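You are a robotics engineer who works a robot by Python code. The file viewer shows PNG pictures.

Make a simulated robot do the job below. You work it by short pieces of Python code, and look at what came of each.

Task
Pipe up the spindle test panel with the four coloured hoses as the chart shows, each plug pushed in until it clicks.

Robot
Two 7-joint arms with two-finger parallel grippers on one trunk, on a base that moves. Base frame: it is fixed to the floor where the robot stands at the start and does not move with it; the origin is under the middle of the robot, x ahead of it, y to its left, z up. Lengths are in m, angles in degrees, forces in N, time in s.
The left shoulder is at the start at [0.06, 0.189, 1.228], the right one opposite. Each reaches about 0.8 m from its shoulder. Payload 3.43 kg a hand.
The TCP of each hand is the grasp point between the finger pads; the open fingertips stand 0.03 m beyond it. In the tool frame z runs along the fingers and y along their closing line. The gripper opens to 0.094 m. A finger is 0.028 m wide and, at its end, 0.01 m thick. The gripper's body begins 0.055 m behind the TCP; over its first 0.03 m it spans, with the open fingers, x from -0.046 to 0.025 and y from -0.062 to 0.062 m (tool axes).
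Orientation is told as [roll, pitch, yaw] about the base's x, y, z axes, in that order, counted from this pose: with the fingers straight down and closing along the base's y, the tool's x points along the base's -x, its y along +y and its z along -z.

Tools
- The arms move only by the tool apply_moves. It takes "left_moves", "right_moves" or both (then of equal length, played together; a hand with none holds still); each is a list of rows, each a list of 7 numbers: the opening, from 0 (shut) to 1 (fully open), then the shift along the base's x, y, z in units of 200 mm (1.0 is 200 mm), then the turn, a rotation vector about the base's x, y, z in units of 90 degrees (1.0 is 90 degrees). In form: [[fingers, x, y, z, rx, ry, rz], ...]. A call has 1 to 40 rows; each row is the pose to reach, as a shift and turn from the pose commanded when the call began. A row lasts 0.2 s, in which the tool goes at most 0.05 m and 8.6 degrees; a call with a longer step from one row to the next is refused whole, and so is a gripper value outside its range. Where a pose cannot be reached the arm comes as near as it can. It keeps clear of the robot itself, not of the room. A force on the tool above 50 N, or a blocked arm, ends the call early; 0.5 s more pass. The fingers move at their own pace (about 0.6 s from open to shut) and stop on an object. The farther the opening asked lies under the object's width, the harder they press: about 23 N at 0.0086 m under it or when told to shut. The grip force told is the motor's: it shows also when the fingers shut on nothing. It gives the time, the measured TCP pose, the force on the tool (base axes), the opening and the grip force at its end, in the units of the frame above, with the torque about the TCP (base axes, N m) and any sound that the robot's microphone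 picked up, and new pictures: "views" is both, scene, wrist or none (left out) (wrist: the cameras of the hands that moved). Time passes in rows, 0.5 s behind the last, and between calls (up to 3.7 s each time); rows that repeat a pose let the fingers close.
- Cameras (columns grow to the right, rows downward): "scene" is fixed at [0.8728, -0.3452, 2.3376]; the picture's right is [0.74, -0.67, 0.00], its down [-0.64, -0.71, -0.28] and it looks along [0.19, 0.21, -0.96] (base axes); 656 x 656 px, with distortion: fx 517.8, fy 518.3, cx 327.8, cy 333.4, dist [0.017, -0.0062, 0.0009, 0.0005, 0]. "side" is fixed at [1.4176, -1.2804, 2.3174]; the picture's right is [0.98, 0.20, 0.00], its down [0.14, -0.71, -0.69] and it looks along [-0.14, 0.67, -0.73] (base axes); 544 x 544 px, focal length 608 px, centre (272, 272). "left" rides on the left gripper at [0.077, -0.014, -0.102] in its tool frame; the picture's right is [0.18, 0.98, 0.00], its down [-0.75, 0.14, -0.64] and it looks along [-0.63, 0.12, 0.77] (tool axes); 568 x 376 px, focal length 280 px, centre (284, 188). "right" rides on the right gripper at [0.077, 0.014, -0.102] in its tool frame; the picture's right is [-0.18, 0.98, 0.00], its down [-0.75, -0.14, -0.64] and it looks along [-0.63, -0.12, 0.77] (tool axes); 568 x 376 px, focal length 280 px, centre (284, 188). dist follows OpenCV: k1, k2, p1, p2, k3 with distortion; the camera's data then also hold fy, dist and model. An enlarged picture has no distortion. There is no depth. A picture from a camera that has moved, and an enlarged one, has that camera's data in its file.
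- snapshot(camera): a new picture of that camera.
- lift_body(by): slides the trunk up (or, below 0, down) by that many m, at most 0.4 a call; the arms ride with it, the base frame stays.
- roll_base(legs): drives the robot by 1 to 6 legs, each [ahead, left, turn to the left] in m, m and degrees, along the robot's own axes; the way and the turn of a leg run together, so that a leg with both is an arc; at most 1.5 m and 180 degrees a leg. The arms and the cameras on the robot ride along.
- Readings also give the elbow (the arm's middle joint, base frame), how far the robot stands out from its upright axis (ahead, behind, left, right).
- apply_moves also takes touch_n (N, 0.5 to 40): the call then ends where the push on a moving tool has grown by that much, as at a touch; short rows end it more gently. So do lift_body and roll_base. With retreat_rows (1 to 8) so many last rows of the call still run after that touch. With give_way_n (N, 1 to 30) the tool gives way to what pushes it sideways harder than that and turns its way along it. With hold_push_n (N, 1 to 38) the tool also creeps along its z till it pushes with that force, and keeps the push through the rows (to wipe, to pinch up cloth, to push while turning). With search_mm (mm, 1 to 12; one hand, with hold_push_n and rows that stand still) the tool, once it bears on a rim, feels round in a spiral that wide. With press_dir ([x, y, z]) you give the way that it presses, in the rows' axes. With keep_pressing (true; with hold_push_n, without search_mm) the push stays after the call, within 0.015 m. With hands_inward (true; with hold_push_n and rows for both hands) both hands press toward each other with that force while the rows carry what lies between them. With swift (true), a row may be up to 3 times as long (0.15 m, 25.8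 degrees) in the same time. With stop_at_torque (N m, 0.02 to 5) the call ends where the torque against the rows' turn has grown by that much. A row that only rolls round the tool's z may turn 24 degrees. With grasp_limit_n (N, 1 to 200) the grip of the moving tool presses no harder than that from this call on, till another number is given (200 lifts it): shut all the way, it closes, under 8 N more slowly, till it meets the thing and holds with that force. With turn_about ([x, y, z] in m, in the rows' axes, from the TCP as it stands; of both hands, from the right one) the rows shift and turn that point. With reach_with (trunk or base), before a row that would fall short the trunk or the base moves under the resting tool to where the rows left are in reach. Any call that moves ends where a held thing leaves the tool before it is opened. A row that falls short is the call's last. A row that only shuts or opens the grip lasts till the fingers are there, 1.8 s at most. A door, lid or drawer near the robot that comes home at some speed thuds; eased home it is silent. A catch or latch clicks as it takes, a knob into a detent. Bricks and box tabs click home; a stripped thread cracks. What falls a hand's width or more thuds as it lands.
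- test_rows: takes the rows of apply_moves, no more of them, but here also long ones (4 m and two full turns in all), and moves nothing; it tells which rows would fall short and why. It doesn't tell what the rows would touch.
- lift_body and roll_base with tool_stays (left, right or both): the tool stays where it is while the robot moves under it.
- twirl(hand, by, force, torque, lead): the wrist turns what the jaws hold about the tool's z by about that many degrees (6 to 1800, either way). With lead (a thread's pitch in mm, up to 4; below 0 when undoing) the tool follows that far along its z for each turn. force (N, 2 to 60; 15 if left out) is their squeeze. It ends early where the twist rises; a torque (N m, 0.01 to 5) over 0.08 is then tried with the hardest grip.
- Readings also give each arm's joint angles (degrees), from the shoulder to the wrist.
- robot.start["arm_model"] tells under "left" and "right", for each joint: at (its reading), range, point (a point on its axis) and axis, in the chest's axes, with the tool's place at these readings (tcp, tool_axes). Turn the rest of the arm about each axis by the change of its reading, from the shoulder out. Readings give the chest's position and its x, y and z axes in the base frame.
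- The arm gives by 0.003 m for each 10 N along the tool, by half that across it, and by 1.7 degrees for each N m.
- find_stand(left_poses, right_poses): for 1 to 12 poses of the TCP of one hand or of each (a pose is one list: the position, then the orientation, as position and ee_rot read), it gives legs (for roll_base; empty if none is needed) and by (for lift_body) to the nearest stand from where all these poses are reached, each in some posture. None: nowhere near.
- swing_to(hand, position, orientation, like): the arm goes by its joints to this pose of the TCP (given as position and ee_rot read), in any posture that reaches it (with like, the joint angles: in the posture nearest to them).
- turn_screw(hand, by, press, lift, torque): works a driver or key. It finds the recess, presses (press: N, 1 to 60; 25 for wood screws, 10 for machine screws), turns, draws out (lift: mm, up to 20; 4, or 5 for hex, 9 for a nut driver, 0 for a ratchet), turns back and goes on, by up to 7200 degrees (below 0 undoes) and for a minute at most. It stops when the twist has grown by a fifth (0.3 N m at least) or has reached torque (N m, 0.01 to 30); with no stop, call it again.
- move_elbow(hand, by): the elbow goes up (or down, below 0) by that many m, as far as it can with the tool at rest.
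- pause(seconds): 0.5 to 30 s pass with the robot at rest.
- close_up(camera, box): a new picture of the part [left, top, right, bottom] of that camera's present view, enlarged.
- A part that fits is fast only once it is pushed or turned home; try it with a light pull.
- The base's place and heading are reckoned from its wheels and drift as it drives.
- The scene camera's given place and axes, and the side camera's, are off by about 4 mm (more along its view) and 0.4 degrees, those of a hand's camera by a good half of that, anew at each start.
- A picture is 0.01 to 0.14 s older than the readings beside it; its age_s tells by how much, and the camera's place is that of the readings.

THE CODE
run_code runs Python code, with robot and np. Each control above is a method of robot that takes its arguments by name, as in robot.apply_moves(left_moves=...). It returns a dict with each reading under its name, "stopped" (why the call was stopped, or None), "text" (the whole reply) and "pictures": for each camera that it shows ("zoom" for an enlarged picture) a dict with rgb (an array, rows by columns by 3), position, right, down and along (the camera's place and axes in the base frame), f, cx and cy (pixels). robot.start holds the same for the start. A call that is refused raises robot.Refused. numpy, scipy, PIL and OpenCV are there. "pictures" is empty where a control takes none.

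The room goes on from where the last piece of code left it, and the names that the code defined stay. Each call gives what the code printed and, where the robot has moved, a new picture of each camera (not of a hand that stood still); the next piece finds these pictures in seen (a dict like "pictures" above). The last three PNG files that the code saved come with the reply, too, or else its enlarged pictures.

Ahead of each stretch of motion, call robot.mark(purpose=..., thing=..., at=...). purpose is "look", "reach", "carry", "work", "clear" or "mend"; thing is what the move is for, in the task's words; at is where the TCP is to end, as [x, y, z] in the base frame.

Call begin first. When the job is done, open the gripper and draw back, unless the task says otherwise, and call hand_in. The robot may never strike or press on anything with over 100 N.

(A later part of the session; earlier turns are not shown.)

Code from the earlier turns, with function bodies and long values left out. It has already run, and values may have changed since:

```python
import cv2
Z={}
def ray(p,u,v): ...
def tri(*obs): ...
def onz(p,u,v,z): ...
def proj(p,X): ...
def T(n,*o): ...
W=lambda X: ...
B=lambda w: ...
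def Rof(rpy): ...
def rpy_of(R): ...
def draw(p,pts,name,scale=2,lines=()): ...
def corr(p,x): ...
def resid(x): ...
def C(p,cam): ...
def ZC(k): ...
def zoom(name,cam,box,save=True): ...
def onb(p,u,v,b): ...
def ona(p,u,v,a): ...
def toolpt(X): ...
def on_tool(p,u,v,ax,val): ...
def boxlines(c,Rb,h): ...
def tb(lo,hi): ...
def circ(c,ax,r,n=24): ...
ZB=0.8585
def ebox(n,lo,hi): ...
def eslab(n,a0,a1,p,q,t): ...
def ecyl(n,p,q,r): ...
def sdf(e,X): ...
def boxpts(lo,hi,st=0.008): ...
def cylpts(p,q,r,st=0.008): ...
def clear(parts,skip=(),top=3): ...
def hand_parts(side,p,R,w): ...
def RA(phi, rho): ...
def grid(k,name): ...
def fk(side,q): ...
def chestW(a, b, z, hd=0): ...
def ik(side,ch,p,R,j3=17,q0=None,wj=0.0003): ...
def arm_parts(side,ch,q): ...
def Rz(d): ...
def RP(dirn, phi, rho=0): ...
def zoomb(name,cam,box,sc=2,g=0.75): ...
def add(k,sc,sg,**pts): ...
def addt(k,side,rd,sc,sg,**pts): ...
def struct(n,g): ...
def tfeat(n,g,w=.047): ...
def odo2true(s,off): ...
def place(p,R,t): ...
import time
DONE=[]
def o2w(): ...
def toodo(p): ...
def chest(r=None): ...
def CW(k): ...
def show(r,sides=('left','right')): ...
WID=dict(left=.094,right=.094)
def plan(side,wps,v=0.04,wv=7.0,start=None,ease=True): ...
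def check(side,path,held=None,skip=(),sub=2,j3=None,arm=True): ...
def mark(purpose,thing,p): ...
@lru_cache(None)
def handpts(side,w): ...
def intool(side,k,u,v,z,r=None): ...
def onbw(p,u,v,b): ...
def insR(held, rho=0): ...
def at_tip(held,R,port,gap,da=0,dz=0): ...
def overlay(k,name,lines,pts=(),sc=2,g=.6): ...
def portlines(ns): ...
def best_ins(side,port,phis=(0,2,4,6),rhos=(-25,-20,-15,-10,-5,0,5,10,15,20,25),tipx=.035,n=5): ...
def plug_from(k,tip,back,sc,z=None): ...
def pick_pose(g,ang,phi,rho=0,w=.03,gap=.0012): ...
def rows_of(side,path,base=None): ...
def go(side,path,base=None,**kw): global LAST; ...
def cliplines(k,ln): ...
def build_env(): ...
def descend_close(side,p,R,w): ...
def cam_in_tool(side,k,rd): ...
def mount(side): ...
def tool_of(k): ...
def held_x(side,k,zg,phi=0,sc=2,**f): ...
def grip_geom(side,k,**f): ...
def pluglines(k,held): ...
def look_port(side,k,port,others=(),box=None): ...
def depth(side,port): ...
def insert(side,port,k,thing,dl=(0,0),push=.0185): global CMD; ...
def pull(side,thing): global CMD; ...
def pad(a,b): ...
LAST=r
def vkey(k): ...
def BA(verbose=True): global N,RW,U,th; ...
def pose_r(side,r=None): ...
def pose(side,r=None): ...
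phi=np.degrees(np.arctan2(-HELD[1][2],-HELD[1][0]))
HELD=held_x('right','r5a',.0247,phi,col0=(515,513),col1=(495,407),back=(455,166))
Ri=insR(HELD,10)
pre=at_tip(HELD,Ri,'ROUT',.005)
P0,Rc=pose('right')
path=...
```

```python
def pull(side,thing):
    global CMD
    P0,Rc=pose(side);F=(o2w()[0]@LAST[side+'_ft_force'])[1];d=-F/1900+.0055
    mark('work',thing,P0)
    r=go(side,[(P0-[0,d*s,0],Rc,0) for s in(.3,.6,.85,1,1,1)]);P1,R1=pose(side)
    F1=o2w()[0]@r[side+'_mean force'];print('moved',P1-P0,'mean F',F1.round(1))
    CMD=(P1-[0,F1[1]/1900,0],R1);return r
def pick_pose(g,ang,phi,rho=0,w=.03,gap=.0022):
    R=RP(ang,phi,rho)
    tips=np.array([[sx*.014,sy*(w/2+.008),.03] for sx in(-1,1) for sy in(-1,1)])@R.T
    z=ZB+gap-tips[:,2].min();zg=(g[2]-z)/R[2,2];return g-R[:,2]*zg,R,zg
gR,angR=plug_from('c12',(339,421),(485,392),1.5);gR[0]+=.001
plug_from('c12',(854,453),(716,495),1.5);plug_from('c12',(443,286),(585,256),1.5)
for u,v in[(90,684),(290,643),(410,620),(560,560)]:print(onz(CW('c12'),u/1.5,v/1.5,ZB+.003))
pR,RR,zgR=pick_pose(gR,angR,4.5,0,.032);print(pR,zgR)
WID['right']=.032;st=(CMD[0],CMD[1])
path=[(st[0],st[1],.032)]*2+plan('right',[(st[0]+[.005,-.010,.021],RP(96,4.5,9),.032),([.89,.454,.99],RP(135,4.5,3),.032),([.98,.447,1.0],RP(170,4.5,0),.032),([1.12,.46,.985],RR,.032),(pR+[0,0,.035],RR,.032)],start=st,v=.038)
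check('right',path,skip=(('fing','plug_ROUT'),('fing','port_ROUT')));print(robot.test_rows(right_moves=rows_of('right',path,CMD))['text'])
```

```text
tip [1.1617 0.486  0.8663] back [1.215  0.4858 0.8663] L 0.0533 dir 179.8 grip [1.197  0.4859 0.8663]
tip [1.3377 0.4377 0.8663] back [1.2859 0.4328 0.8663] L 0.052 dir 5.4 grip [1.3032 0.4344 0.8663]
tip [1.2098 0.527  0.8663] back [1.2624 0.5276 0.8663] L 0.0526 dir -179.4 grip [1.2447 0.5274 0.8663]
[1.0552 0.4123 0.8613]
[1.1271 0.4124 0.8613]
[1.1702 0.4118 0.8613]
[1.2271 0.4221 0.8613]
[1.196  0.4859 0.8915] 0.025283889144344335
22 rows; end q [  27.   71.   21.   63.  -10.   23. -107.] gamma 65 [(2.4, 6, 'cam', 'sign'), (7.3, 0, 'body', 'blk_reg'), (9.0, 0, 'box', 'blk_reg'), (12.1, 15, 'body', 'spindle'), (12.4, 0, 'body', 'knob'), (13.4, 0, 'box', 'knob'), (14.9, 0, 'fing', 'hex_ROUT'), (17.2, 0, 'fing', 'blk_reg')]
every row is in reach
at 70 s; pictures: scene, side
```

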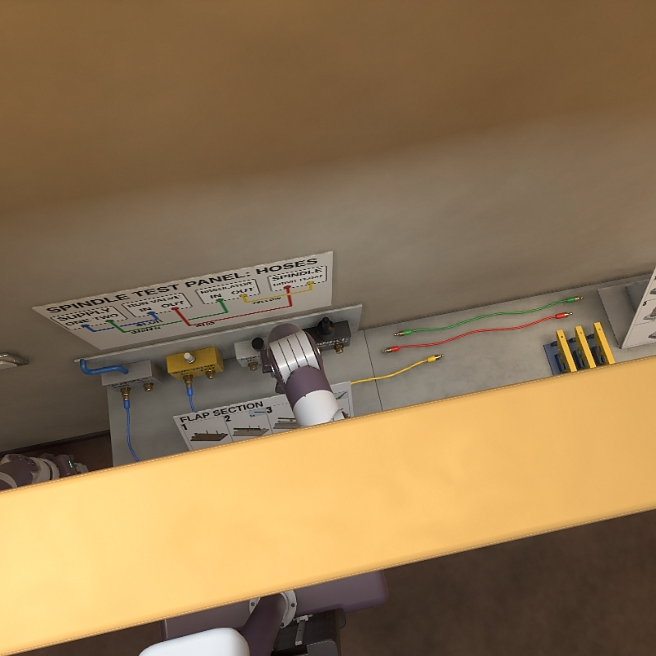

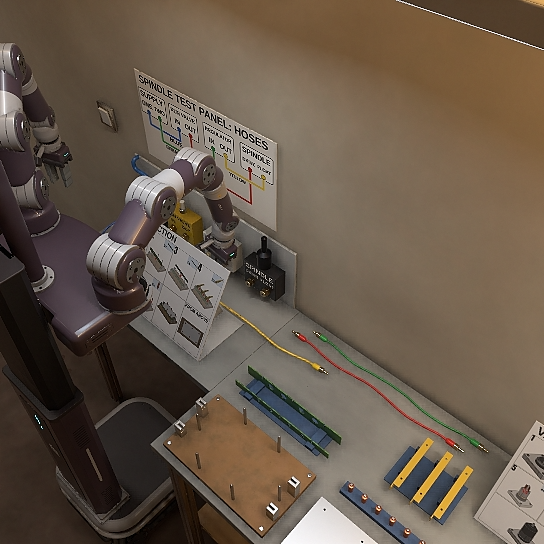

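```python
def pathcost(side,path,start,held,skip,i0=0):
    c=0;prev=start;mn=99
    for i,(p,R,w) in enumerate(path):
        parts=hand_parts(side,p,R,.016 if held is not None else max(w,.016))
        if held is not None:
            tip,ax=held;parts['plug']=p+np.r_[cylpts(tip,tip-.016*ax,.0035,.006),cylpts(tip-.016*ax,tip-.053*ax,.008,.008)]@R.T
        cl=clear(parts,skip,top=5)
        c+=sum(np.exp(-x[0]/3.) for x in cl)
        if cl:mn=min(mn,cl[0][0])
    return c
def tune(side,wps,free,start=None,held=None,skip=(),v=.035,rounds=3,steps=(.006,.003,.002)):
    """coordinate search on b and z of the listed waypoints"""
    wps=[[np.array(p,float),R,w] for p,R,w in wps];start=start or pose(side)
    def cost():
        return pathcost(side,plan(side,wps,v=v*.8,wv=6,start=start,ease=False),start,held,skip)
    best=cost()
    for s in steps[:rounds]:
        for i,axes in free.items():
            for ax in axes:
                for sg in(1,-1):
                    imp=False
                    for _ in range(2):
                        wps[i][0][ax]+=sg*s;c=cost()
                        if c<best*.985:best=c;imp=True
                        else:wps[i][0][ax]-=sg*s;break
                    if imp:break
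    print([w[0].round(4) for w in wps],round(best,3));return wps
t0=time.time()
sk=(('fing','plug_ROUT'),('fing','port_ROUT'))
wps=tune('right',[(st[0]+[.005,-.004,.021],RP(94,4.5,9),.032),([.895,.464,.982],RP(130,4.5,3),.032),([.98,.445,.995],RP(170,4.5,0),.032),([1.12,.455,.985],RR,.032),(pR+[0,0,.035],RR,.032)],{0:[1],1:[1,2],2:[1]},start=st,skip=sk)
path=[(st[0],st[1],.032)]*2+plan('right',wps,start=st,v=.038)
check('right',path,skip=sk);print(time.time()-t0)
```

```text
[array([0.8667, 0.4706, 0.9782]), array([0.895, 0.468, 0.974]), array([0.98 , 0.442, 0.995]), array([1.12 , 0.455, 0.985]), array([1.196 , 0.4859, 0.9265])] 0.085
22 rows; end q [  27.   71.   21.   63.  -10.   23. -107.] gamma 65 [(7.3, 0, 'body', 'blk_reg'), (9.0, 0, 'box', 'blk_reg'), (12.4, 0, 'body', 'knob'), (13.4, 0, 'box', 'knob'), (14.8, 3, 'cam', 'sign'), (14.9, 0, 'fing', 'hex_ROUT'), (17.0, 15, 'body', 'spindle'), (17.2, 0, 'fing', 'blk_reg')]
11.191490650177002
at 70 s; pictures: none, as the robot has not moved
```

```python
wps[1][0][2]=.98
path=[(st[0],st[1],.032)]*2+plan('right',wps,start=st,v=.038)
check('right',path,skip=(('fing','port_ROUT'),))
mark('reach','red hose, left plug',pR)
r=go('right',path,CMD)
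zoomb('r8a','right',[170,30,390,176])
p=CW('r8a');print(proj(p,gR+[-.036,0,0])*2,proj(p,gR+[.0167,0,0])*2)
```

```text
22 rows; end q [  27.   71.   21.   63.  -10.   23. -107.] gamma 65 [(7.3, 0, 'body', 'blk_reg'), (7.8, 2, 'fing', 'plug_ROUT'), (9.0, 0, 'box', 'blk_reg'), (12.4, 0, 'body', 'knob'), (13.4, 0, 'box', 'knob'), (14.1, 4, 'cam', 'sign'), (14.9, 0, 'fing', 'hex_ROUT'), (17.0, 15, 'body', 'spindle'), (17.4, 6, 'fing', 'blk_reg')]
t 75.5 stopped None chest [0.7903 0.0229 1.3469]
right [1.1964 0.486  0.9259] x [ 0.997 -0.011  0.074] z [ 0.074 -0.003 -0.997] F [-0.4 -0.3 -0.4] T [-0.01  0.   -0.01] open 0.0316 0.2 q [26.6, 75.3, 9.6, 72.3, -10.7, 21.3, -106.0]
  > right joints allow a turn about the tool's z of: [280.0, -60.0]
[618.1955 743.7278] [534.9595 370.7114]
at 76 s; pictures: scene, right, side, r8a.png
```

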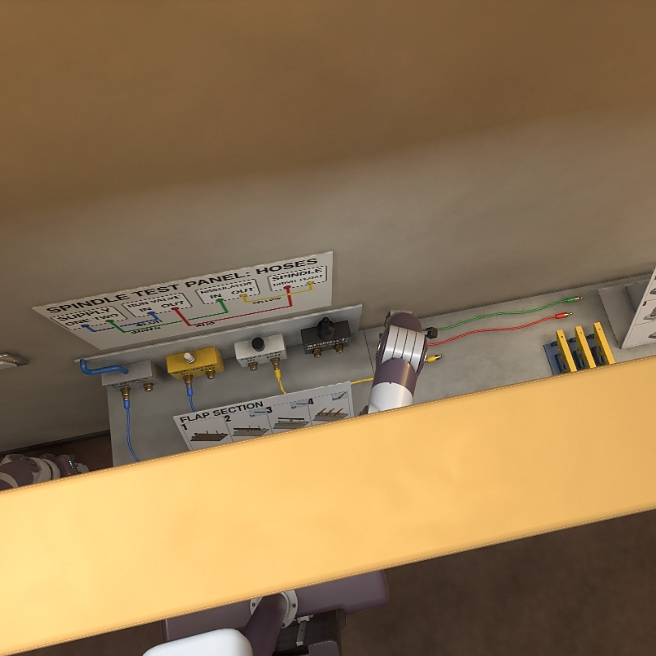

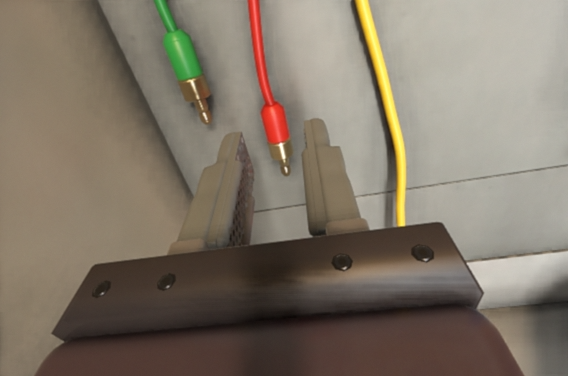

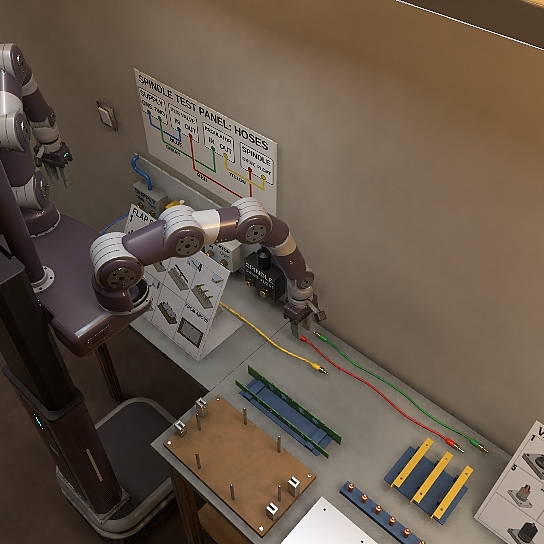

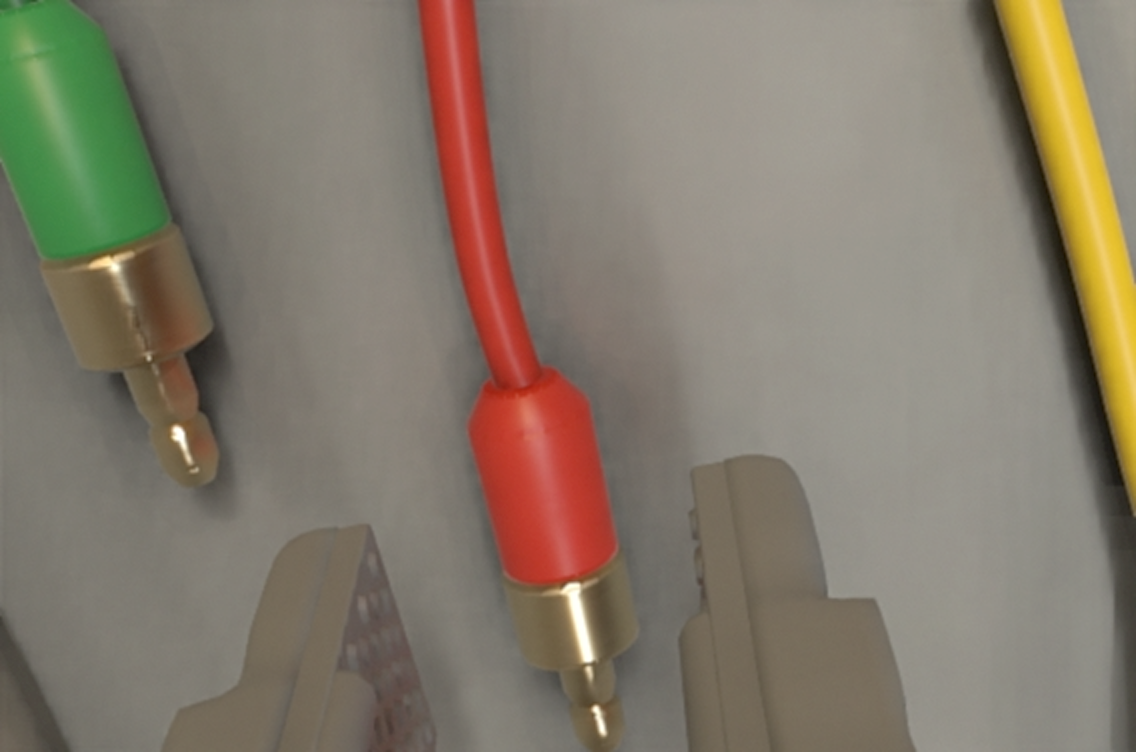

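```python
gR,angR=plug_from('r8a',(601,752),(518,378),2);gR[0]+=.001
pR,RR,zgR=pick_pose(gR,angR,4.5,0,.032);print(pR)
def descend_close(side,p,R,w):
    path=plan(side,[(p,R,w)],v=.012)
    check(side,path,skip=(('fing','bench'),('fing','bench2')))
    r=go(side,path,touch_n=5);p0,Rc=pose(side)
    if r['stopped'] and p0[2]-p[2]>.0015:print('stopped early',p0-p);return r
    return go(side,[(p0,Rc,x) for x in(max(.018,w-.012),.014,0,0)])
r=descend_close('right',pR,RR,.032)
zoomb('r9a','right',[190,100,390,232])
```

```text
tip [1.1611 0.4884 0.8663] back [1.2143 0.488  0.8663] L 0.0531 dir 179.5 grip [1.1963 0.4882 0.8663]
[1.1954 0.4882 0.8915]
5 rows; end q [  26.   82.   10.   65.  -11.   22. -105.] gamma 67 []
t 77.3 stopped None chest [0.7903 0.0232 1.3469]
right [1.1954 0.4883 0.8917] x [ 0.996 -0.003  0.084] z [ 0.084  0.    -0.996] F [-0.5 -0.7 -0.5] T [ 0.02 -0.03 -0.01] open 0.0316 0.2 q [26.2, 81.7, 9.1, 66.4, -11.9, 21.0, -105.0]
  > right joints allow a turn about the tool's z of: [280.0, -60.0]
t 78.5 stopped None chest [0.7903 0.023  1.3469]
right [1.195  0.4885 0.8926] x [ 0.997 -0.002  0.082] z [ 0.082 -0.004 -0.997] F [ 0.4 -1.3  0.6] T [-0.03  0.01 -0.01] open 0.015 20.8 q [26.1, 81.8, 9.0, 66.3, -11.9, 21.3, -105.0]
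  > left_mean force: [0.08, -0.1, 0.11]
  > right_mean force: [0.1, -0.04, 0.09]
  > right joints allow a turn about the tool's z of: [280.0, -60.0]
at 79 s; pictures: scene, right, side, r9a.png
```

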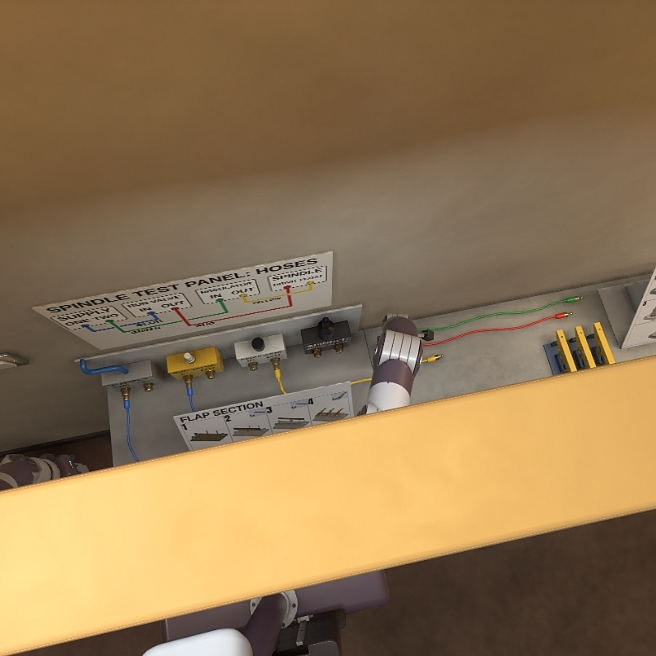

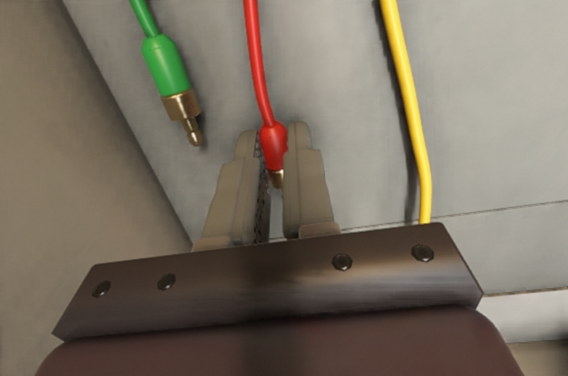

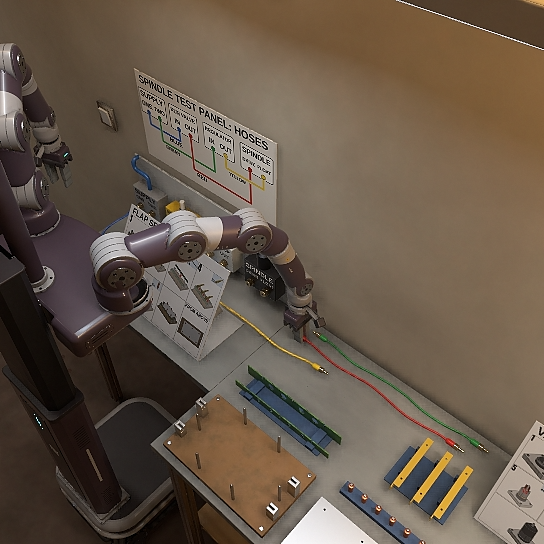

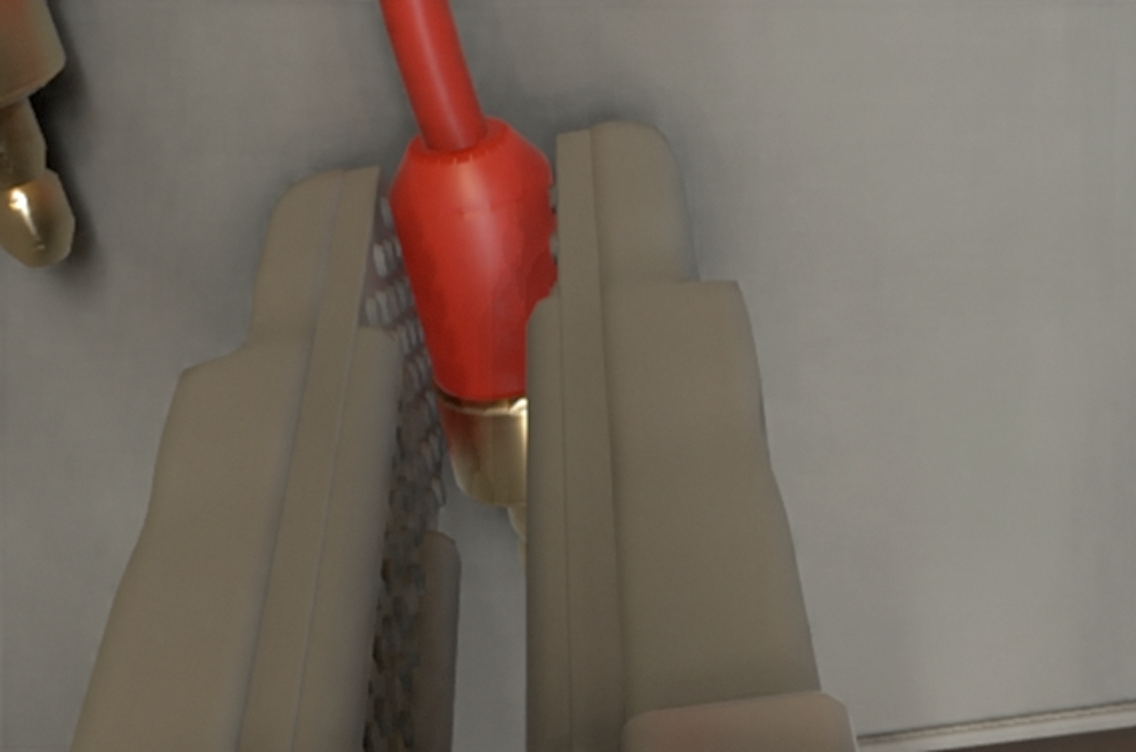

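```python
HELD=held_x('right','r9a',.0256,4.6,col0=(515,506),col1=(495,401),should=(470,211),back=(457,162));print(HELD);phi=4.6
Ri=insR(HELD,9);pre=at_tip(HELD,Ri,'VOUT',.005);P0,Rc=pose('right')
sk=(('fing','bench2'),('plug','bench2'))
wps=[(P0+[-.008,0,.04],Rc,0),([1.11,.472,1.05],RP(180,phi),0),([.98,.464,1.09],RP(180,phi),0),([.84,.456,1.05],RP(180,phi),0),([.735,.448,.985],RP(162,phi,1),0),([.692,.449,.964],RP(124,phi,5),0),(pre,Ri,0)]
wps=tune('right',wps,{4:[1,2],5:[1,2]},held=HELD,skip=sk,rounds=2,steps=(.003,.0015))
path=plan('right',wps,v=.033)
check('right',path,HELD,skip=sk);print(robot.test_rows(right_moves=rows_of('right',path))['text'])
```

```text
tip distances [0.0347 0.0347 0.0354 0.0359]
(array([-0.0351,  0.    ,  0.0228]), array([-0.9968,  0.    , -0.0802]))
[array([1.187 , 0.4885, 0.9326]), array([1.11 , 0.472, 1.05 ]), array([0.98 , 0.464, 1.09 ]), array([0.84 , 0.456, 1.05 ]), array([0.735, 0.448, 0.985]), array([0.692, 0.449, 0.961]), array([0.6817, 0.4521, 0.9585])] 1.271
31 rows; end q [-34.  73.   9.  71.  22.  28.  15.] gamma 62 [(5.0, 30, 'plug', 'port_VOUT'), (7.2, 27, 'cam', 'sign'), (11.0, 23, 'body', 'blk_val'), (12.7, 28, 'box', 'blk_val'), (15.7, 8, 'body', 'shaft'), (17.3, 30, 'plug', 'hex_VOUT')]
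every row is in reach
at 79 s; pictures: scene, side
```

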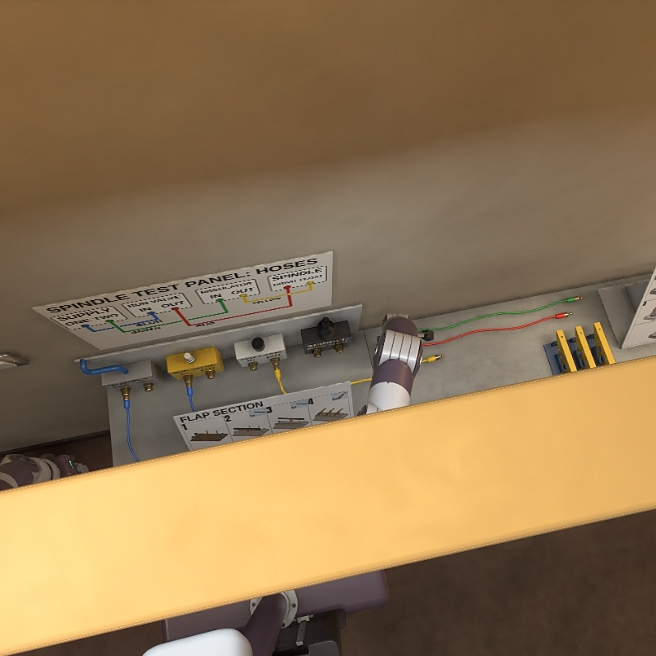

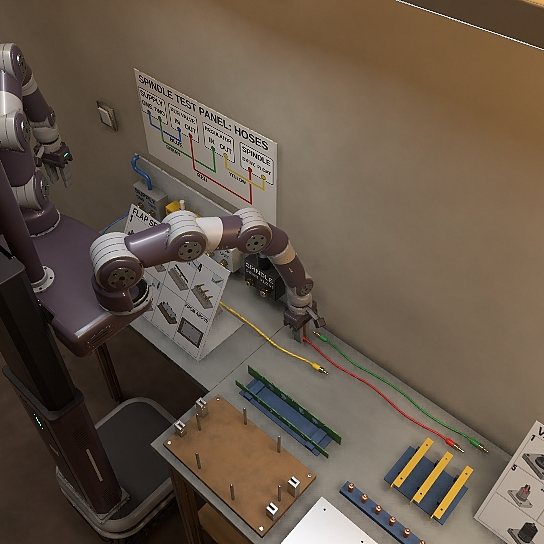

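```python
mark('carry','red hose plug to RUN VALVE OUT',pre)
r=go('right',path)
look_port('right','r10a','VOUT',['VIN'])
zoomb('c13','scene',[250,300,450,420],sc=1.5)
```

```text
t 85.7 stopped None chest [0.7883 0.022  1.3477]
right [0.6817 0.4511 0.9585] x [ 0.01  -0.997  0.079] z [-0.15  -0.08  -0.985] F [0.6 0.9 0. ] T [ 0.02 -0.01  0.05] open 0.015 20.9 q [-34.5, 70.0, 13.7, 68.5, 21.1, 28.1, 15.6]
  > right joints allow a turn about the tool's z of: [150.0, -190.0]
tip-port [ 0.0008 -0.0058 -0.0006] axis [ 0.0023  1.     -0.0007] {'VOUT': array([483., 507.]), 'VIN': array([946., 397.])}
at 86 s; pictures: scene, right, side, r10a.png, o1.png, c13.png
```

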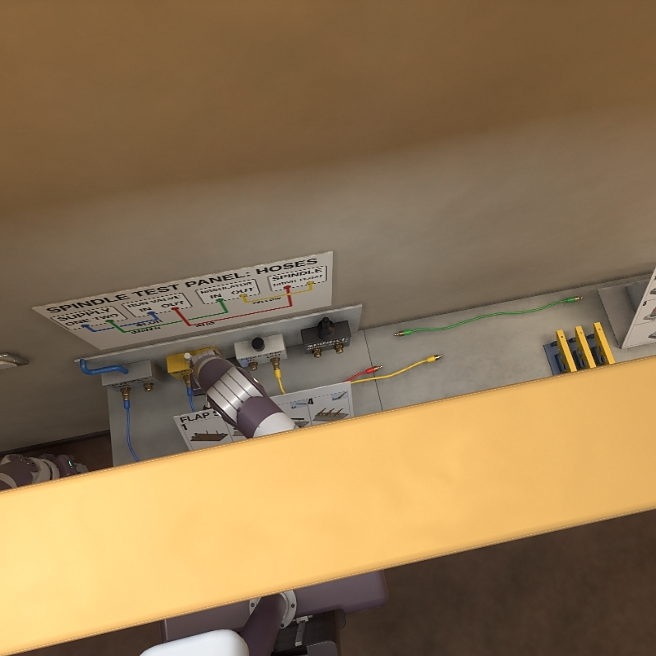

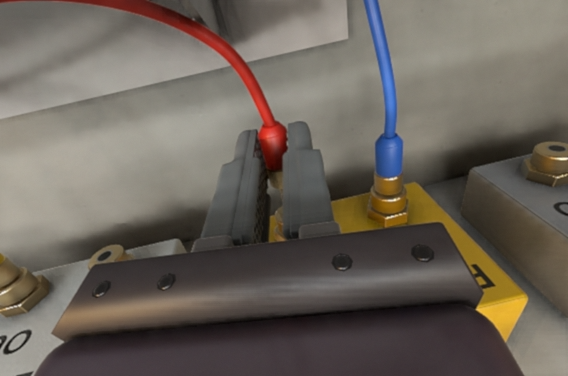

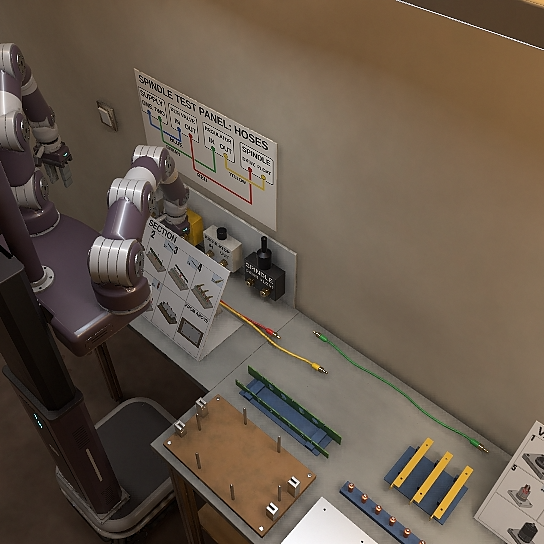

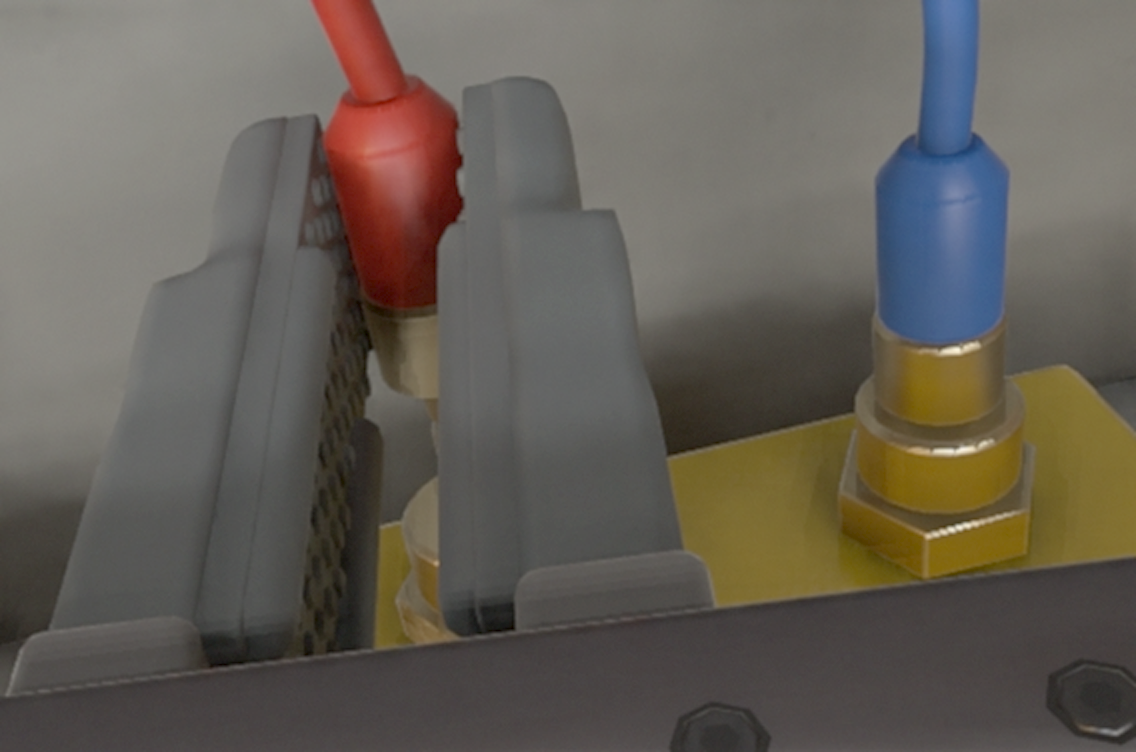

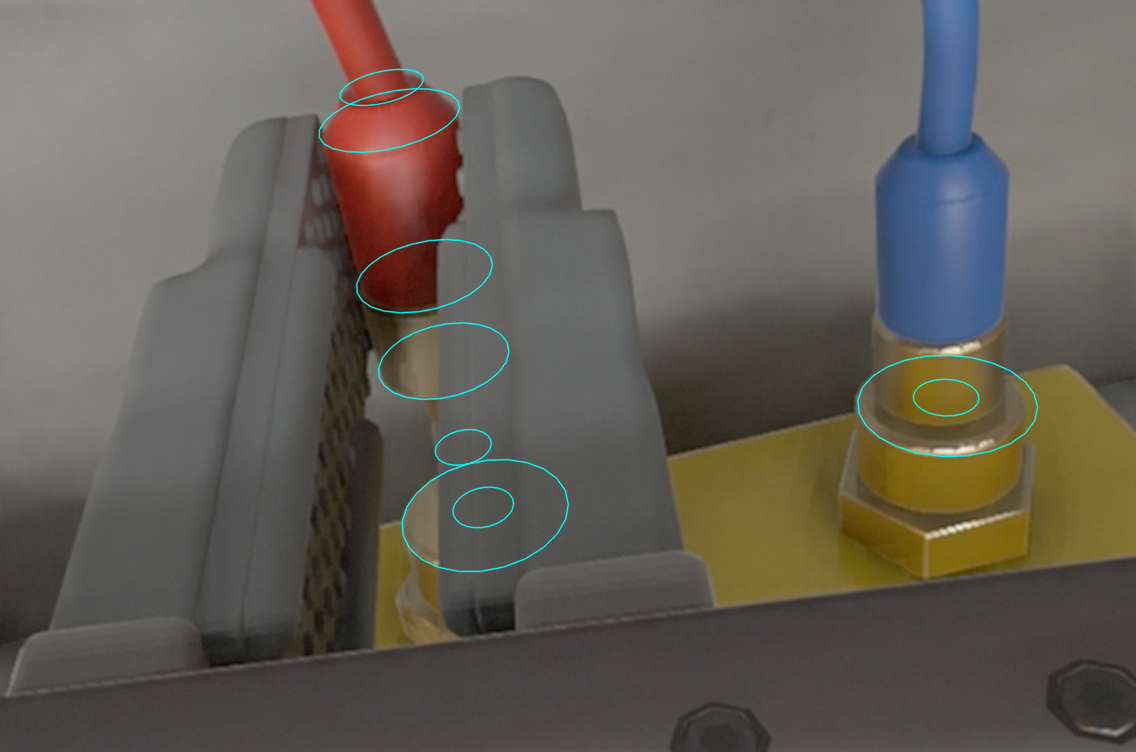

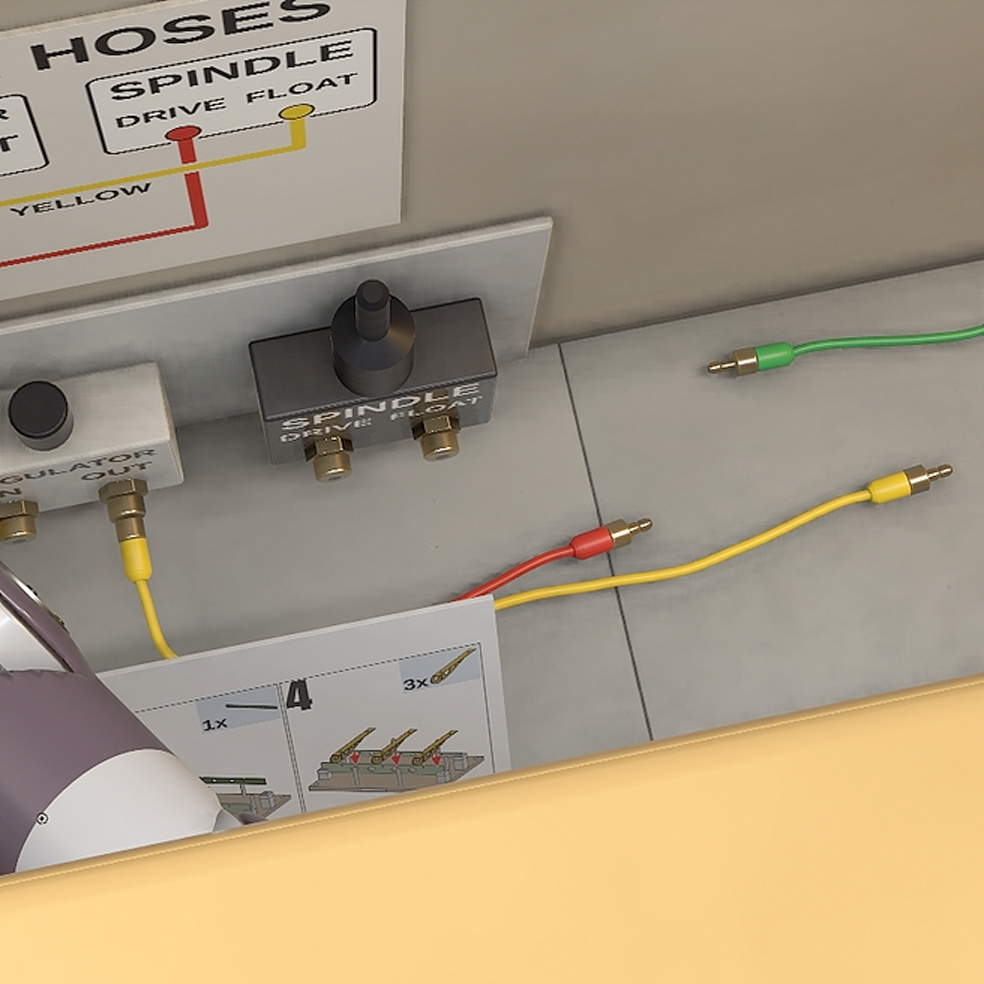

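```python
r=insert('right','VOUT','r10a','red hose plug into RUN VALVE OUT',dl=(.0007,0))
if 'snap' in r['text']: r=pull('right','light pull on the red plug in RUN VALVE OUT')
zoomb('r11a','right',[190,100,390,232])
zoomb('c14','scene',[340,345,400,405],sc=1.5);zoomb('s14','side',[215,285,305,375],sc=1.5)
```

```text
t 87.2 stopped None chest [0.7878 0.021  1.347 ]
right [0.6807 0.4659 0.9588] x [ 0.011 -0.996  0.083] z [-0.151 -0.084 -0.985] F [ 0.  -3.4  0.8] T [-0.05 -0.01  0.04] open 0.015 21.3 q [-33.4, 72.5, 11.8, 65.0, 19.3, 31.3, 16.6]
  > right joints allow a turn about the tool's z of: [150.0, -190.0]
depth [-0.0008  0.0087  0.0002]
t 89.5 stopped None chest [0.7878 0.0181 1.3471]
right [0.6819 0.4762 0.9586] x [ 0.016 -0.995  0.096] z [-0.149 -0.098 -0.984] F [ -3.1 -16.9   2.6] T [-0.35  0.1   0.19] open 0.0148 21.5 q [-32.4, 75.7, 9.6, 60.8, 18.2, 35.5, 16.9]
  > right joints allow a turn about the tool's z of: [150.0, -190.0]
  > heard: snap
depth [ 0.0002  0.0186 -0.0004]
t 91.0 stopped None chest [0.7879 0.0246 1.3461]
right [0.6808 0.476  0.9578] x [ 0.011 -0.997  0.075] z [-0.154 -0.075 -0.985] F [-0.9  8.3 -5.6] T [0.   0.   0.03] open 0.0147 21.1 q [-33.0, 73.2, 11.3, 63.7, 18.7, 31.8, 16.8]
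  > left_mean force: [0.23, -0.19, 0.25]
  > right_mean force: [2.37, 6.82, -4.5]
  > right joints allow a turn about the tool's z of: [150.0, -190.0]
moved [-0.0011 -0.0001 -0.0008] mean F [-1.4  7.1 -4.5]
at 91 s; pictures: scene, right, side, r11a.png, c14.png, s14.png
```

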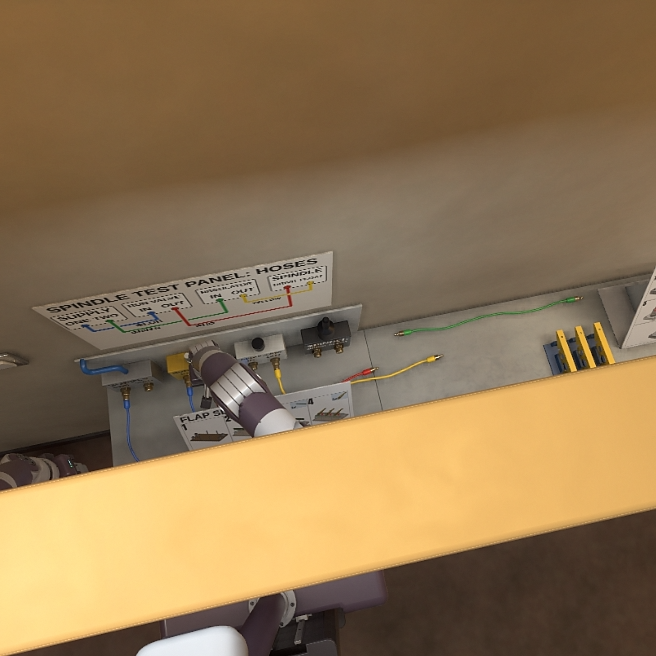

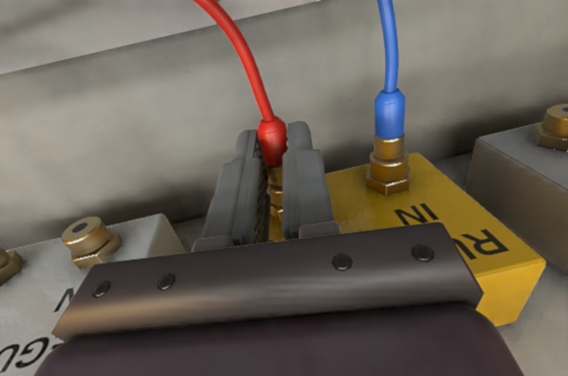

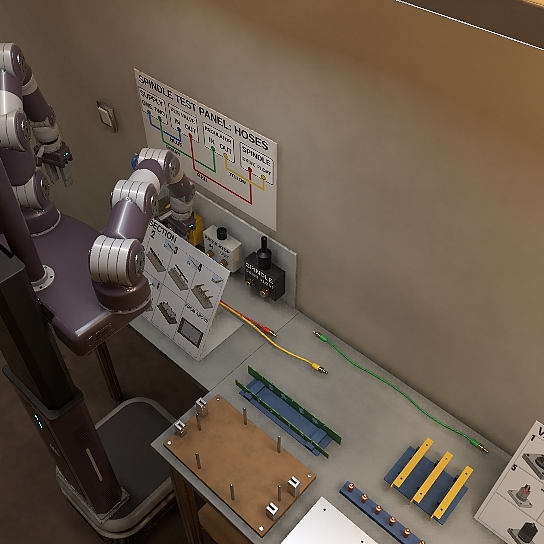

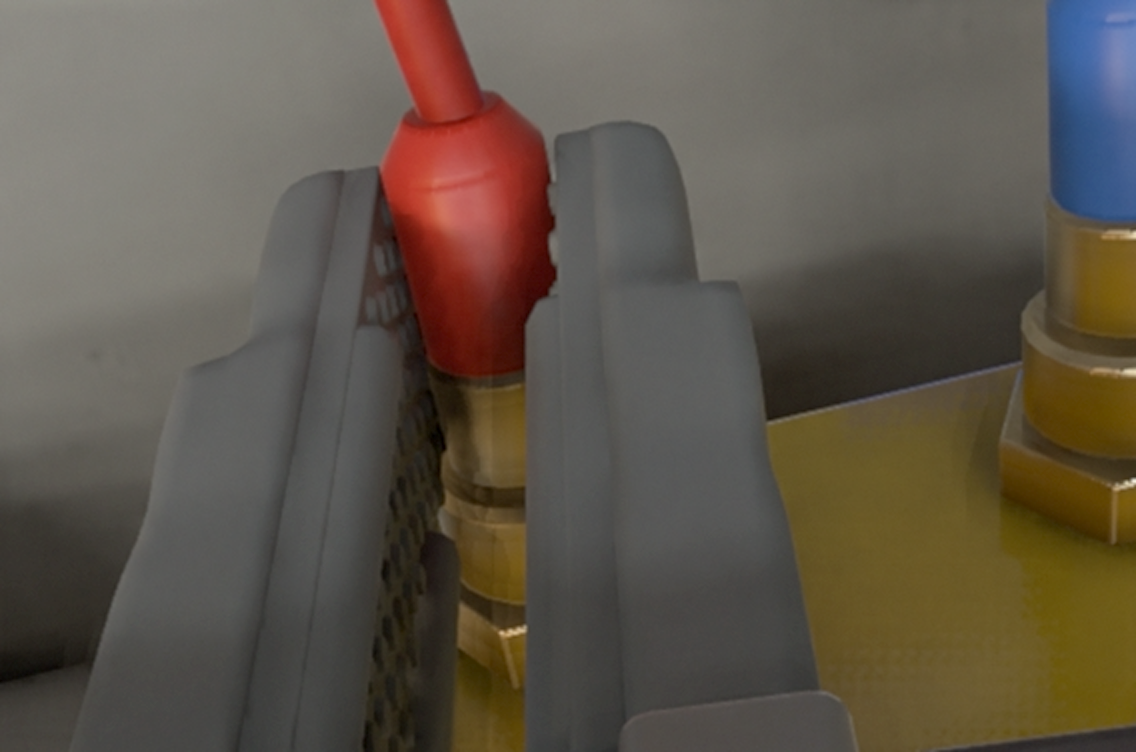

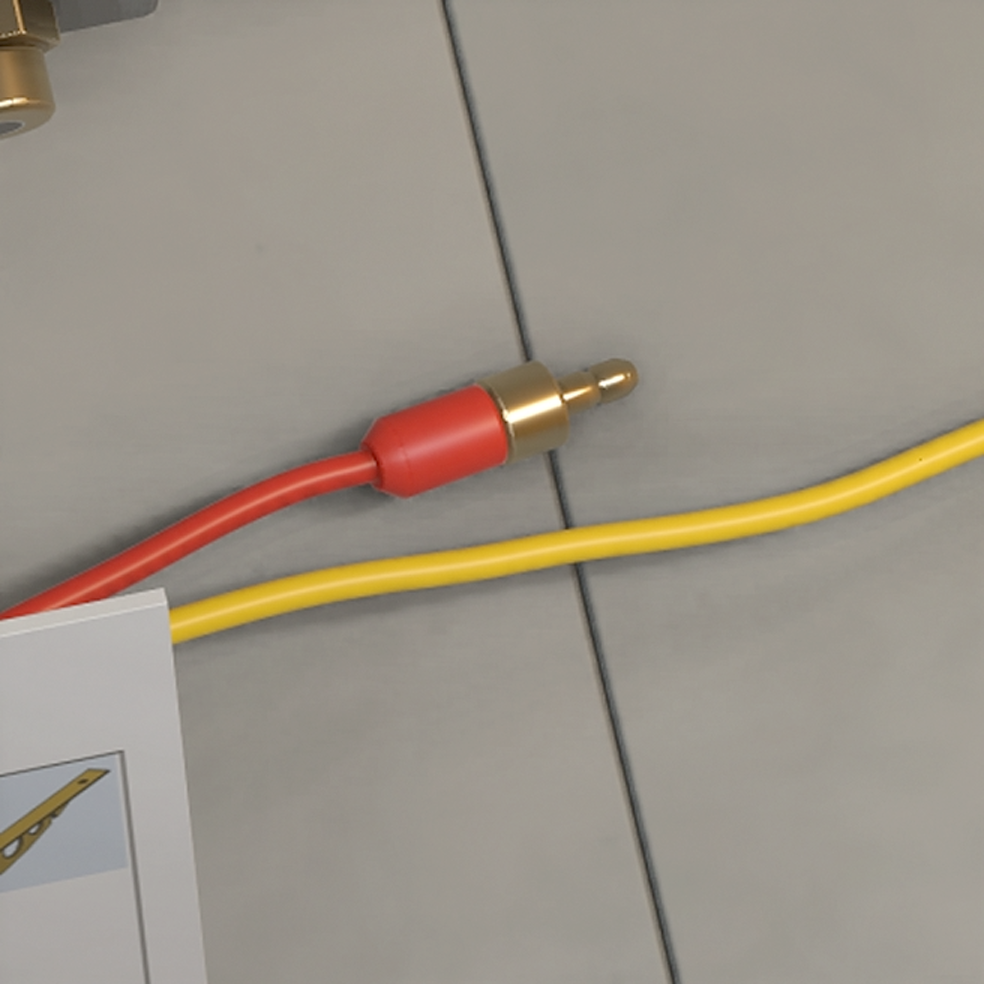

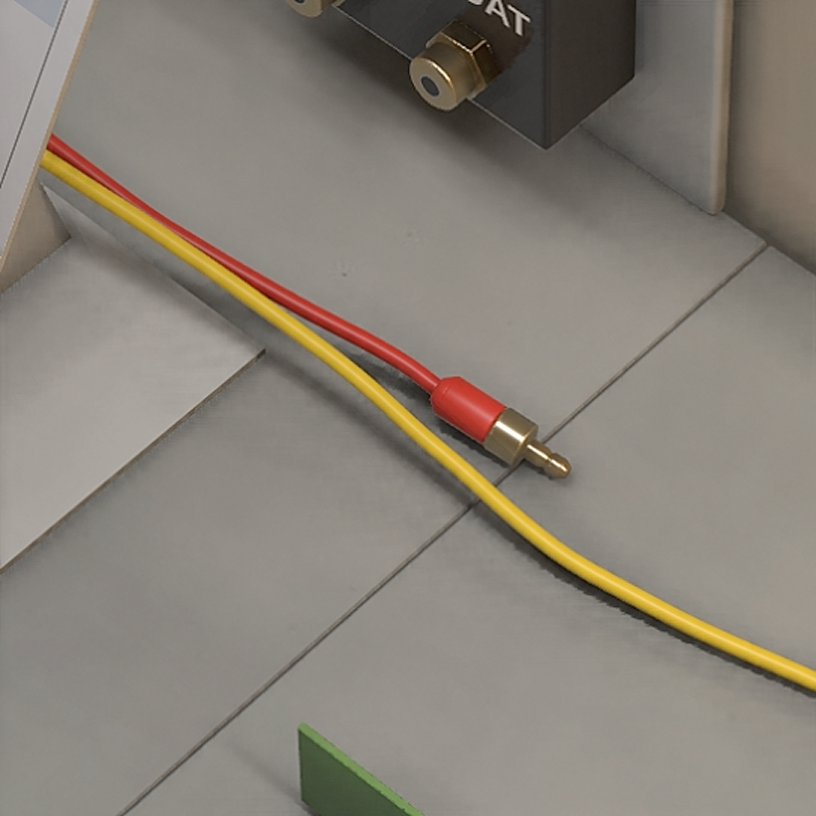

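```python
DONE.append('VOUT');build_env()
def trace(k,col):
    im=Z[k]['rgb'].astype(float);hsv=cv2.cvtColor(Z[k]['rgb'],cv2.COLOR_RGB2HSV).astype(int);h,s,v=hsv[...,0],hsv[...,1],hsv[...,2]
    m={'y':(h>=20)&(h<=30)&(s>150)&(v>110),'r':((h<6)|(h>172))&(s>130)&(v>60),'g':(h>50)&(h<80)&(s>110)&(v>50),'b':(h>100)&(h<118)&(s>120)&(v>60)}[col]
    return m
def hose3d(ka,kb,col,us):
    ma,mb=trace(ka,col),trace(kb,col);pa,pb=CW(ka),CW(kb);db=cv2.distanceTransform(mb.astype(np.uint8),cv2.DIST_L2,3);out=[]
    for u in us:
        vs=np.nonzero(ma[:,u])[0]
        if len(vs)==0:continue
        v=np.median(vs);zs=np.arange(ZB,ZB+.15,.0005);sc=[]
        for z in zs:
            q=proj(pb,onz(pa,u+.5,v+.5,z)).astype(int);sc.append(db[q[1],q[0]] if 0<=q[0]<mb.shape[1] and 0<=q[1]<mb.shape[0] else 0)
        sc=np.array(sc)
        if sc.max()>0:out.append(onz(pa,u+.5,v+.5,(zs*sc).sum()/sc.sum()))
    return np.array(out)
print(hose3d('c14','s14','y',range(125,650,60)));print(hose3d('c14','s14','r',range(10,330,45)))
print(tri((CW('c14'),638/1.5,372/1.5),(CW('s14'),570/1.5,470/1.5)),tri((CW('c14'),370/1.5,467/1.5),(CW('s14'),436/1.5,388/1.5)))
gR2,angR2=plug_from('c14',(638,372),(370,467),1.5)
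```

```text
[[1.0544 0.4081 0.8908]
 [1.0708 0.4099 0.8871]
 [1.0871 0.4106 0.8834]
 [1.1031 0.41   0.881 ]
 [1.1193 0.4101 0.8783]
 [1.1354 0.4095 0.8763]
 [1.1517 0.4091 0.8741]
 [1.1682 0.4098 0.872 ]
 [1.1856 0.4132 0.8691]]
[[1.026  0.4165 0.8876]
 [1.0384 0.4186 0.8858]
 [1.0512 0.4221 0.8832]
 [1.0643 0.4267 0.8793]
 [1.0773 0.4303 0.8759]
 [1.0904 0.4327 0.8691]
 [1.1025 0.4335 0.871 ]
 [1.1137 0.4323 0.8796]]
(array([1.1441, 0.4408, 0.8644]), [0.0003, 0.0003]) (array([1.0929, 0.4317, 0.8728]), [0.0, 0.0])
tip [1.1436 0.4401 0.8663] back [1.0937 0.433  0.8663] L 0.0505 dir 8.1 grip [1.1101 0.4353 0.8663]
at 91 s; pictures: none, as the robot has not moved
```

```python
def pick3(tip,back,phi,w,tipx=.036,rho=0,gap=.002,dy=0):
    d=tip-back;d/=np.linalg.norm(d);ang=np.degrees(np.arctan2(d[1],d[0]));pit=np.degrees(np.arcsin(-d[2]))
    g=(tip+back)/2+d*(.0527/2-tipx);R=RP(ang,phi+pit,rho)
    tips=np.array([[sx*.014,sy*(w/2+.008),.03] for sx in(-1,1) for sy in(-1,1)])@R.T
    zg=max((g[2]-(ZB+gap-tips[:,2].min()))/R[2,2],.021);p=g-R[:,2]*zg+R[:,1]*dy
    print('dir',round(ang,1),'pitch',round(pit,1),'zg',round(zg,4),'tcp',p);return p,R,zg
tipR=np.array([1.1441,.4408,.8644])+[0,.0015,0];backR=np.array([1.0929,.4317,.8728])+[0,.0015,0]
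pR2,RR2,zg=pick3(tipR,backR,2.5,.026,dy=.0015)
WID['right']=.03;st=(CMD[0],CMD[1]);sk=(('fing','port_VOUT'),)
wps=[(st[0]+[.004,.0,.022],RP(87,4.6,9),.03),([.70,.466,.982],RP(52,4.6,4),.03),([.78,.447,.995],RP(14,5,0),.028),([.93,.442,1.0],RP(8,6,0),.026),([1.06,.441,.985],RP(10,9,0),.026),(pR2-RR2[:,2]*.04,RR2,.026)]
wps=tune('right',wps,{0:[1],1:[1],2:[1],3:[1]},start=st,skip=sk+(('fing','plug_VOUT'),),rounds=2,steps=(.004,.002))
path=[(st[0],st[1],.03)]*2+plan('right',wps,start=st,v=.038)
check('right',path,skip=sk);print(robot.test_rows(right_moves=rows_of('right',path,CMD))['text'])
```

```text
dir 10.1 pitch 9.2 zg 0.0229 tcp [1.1134 0.4384 0.8925]
[array([0.6848, 0.4723, 0.9798]), array([0.7  , 0.46 , 0.982]), array([0.78 , 0.447, 0.995]), array([0.93 , 0.442, 1.   ]), array([1.06 , 0.441, 0.985]), array([1.1214, 0.4398, 0.9317])] 0.11
25 rows; end q [27. 71. 11. 85. 25. 23. 29.] gamma 77 [(6.3, 0, 'fing', 'plug_VOUT'), (8.6, 0, 'body', 'blk_val'), (9.9, 0, 'box', 'blk_val'), (12.7, 4, 'cam', 'sign'), (15.0, 0, 'box', 'btn0'), (15.9, 0, 'fing', 'hex_VOUT'), (17.3, 0, 'body', 'btn0'), (18.0, 19, 'body', 'spindle'), (18.8, 4, 'fing', 'blk_val')]
every row is in reach
at 91 s; pictures: scene, side
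```

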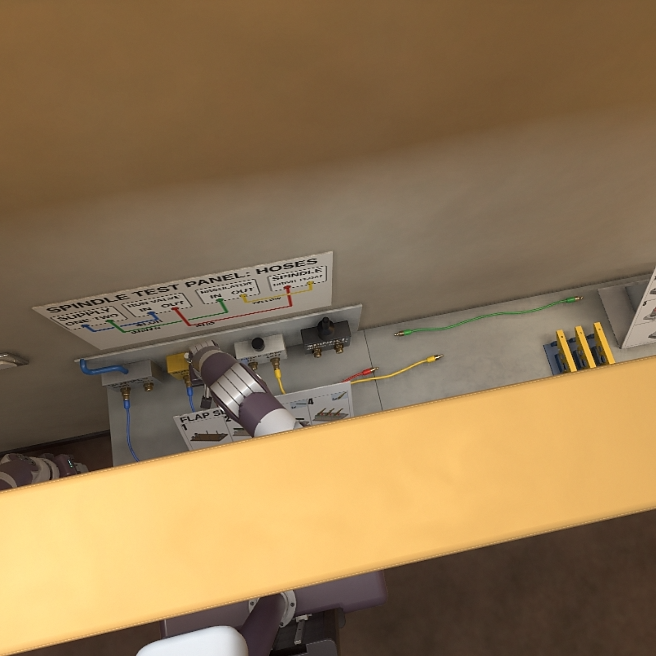

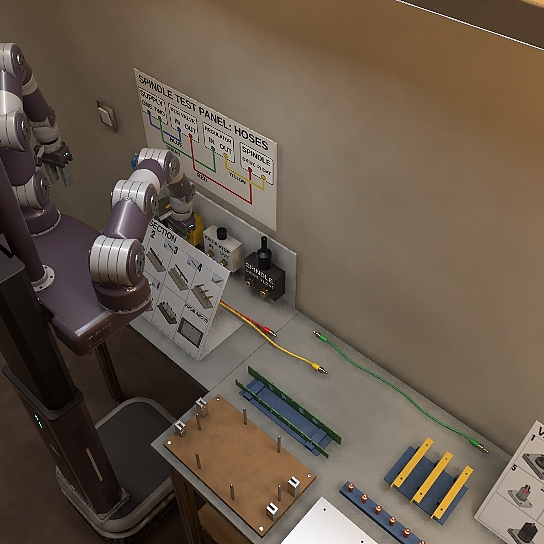

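```python
mark('reach','red hose, second plug',pR2)
r=go('right',path,CMD)
zoomb('r12a','right',[170,40,410,199])
p=CW('r12a');print(proj(p,tipR)*2,proj(p,backR)*2)
zoomb('s15','side',[240,300,300,360],sc=1.5)
```

```text
t 98.1 stopped None chest [0.7895 0.0228 1.3468]
right [1.122  0.4391 0.9327] x [-0.964 -0.171  0.205] z [-0.201 -0.042 -0.979] F [ 0.6 -0.5 -0.1] T [-0.04 -0.   -0.01] open 0.0258 0.0 q [26.9, 62.9, 27.3, 73.6, 22.2, 25.2, 32.2]
  > right joints allow a turn about the tool's z of: [140.0, -210.0]
[558.1043 613.1112] [485.3434 273.646 ]
at 98 s; pictures: scene, right, side, r12a.png, s15.png
```

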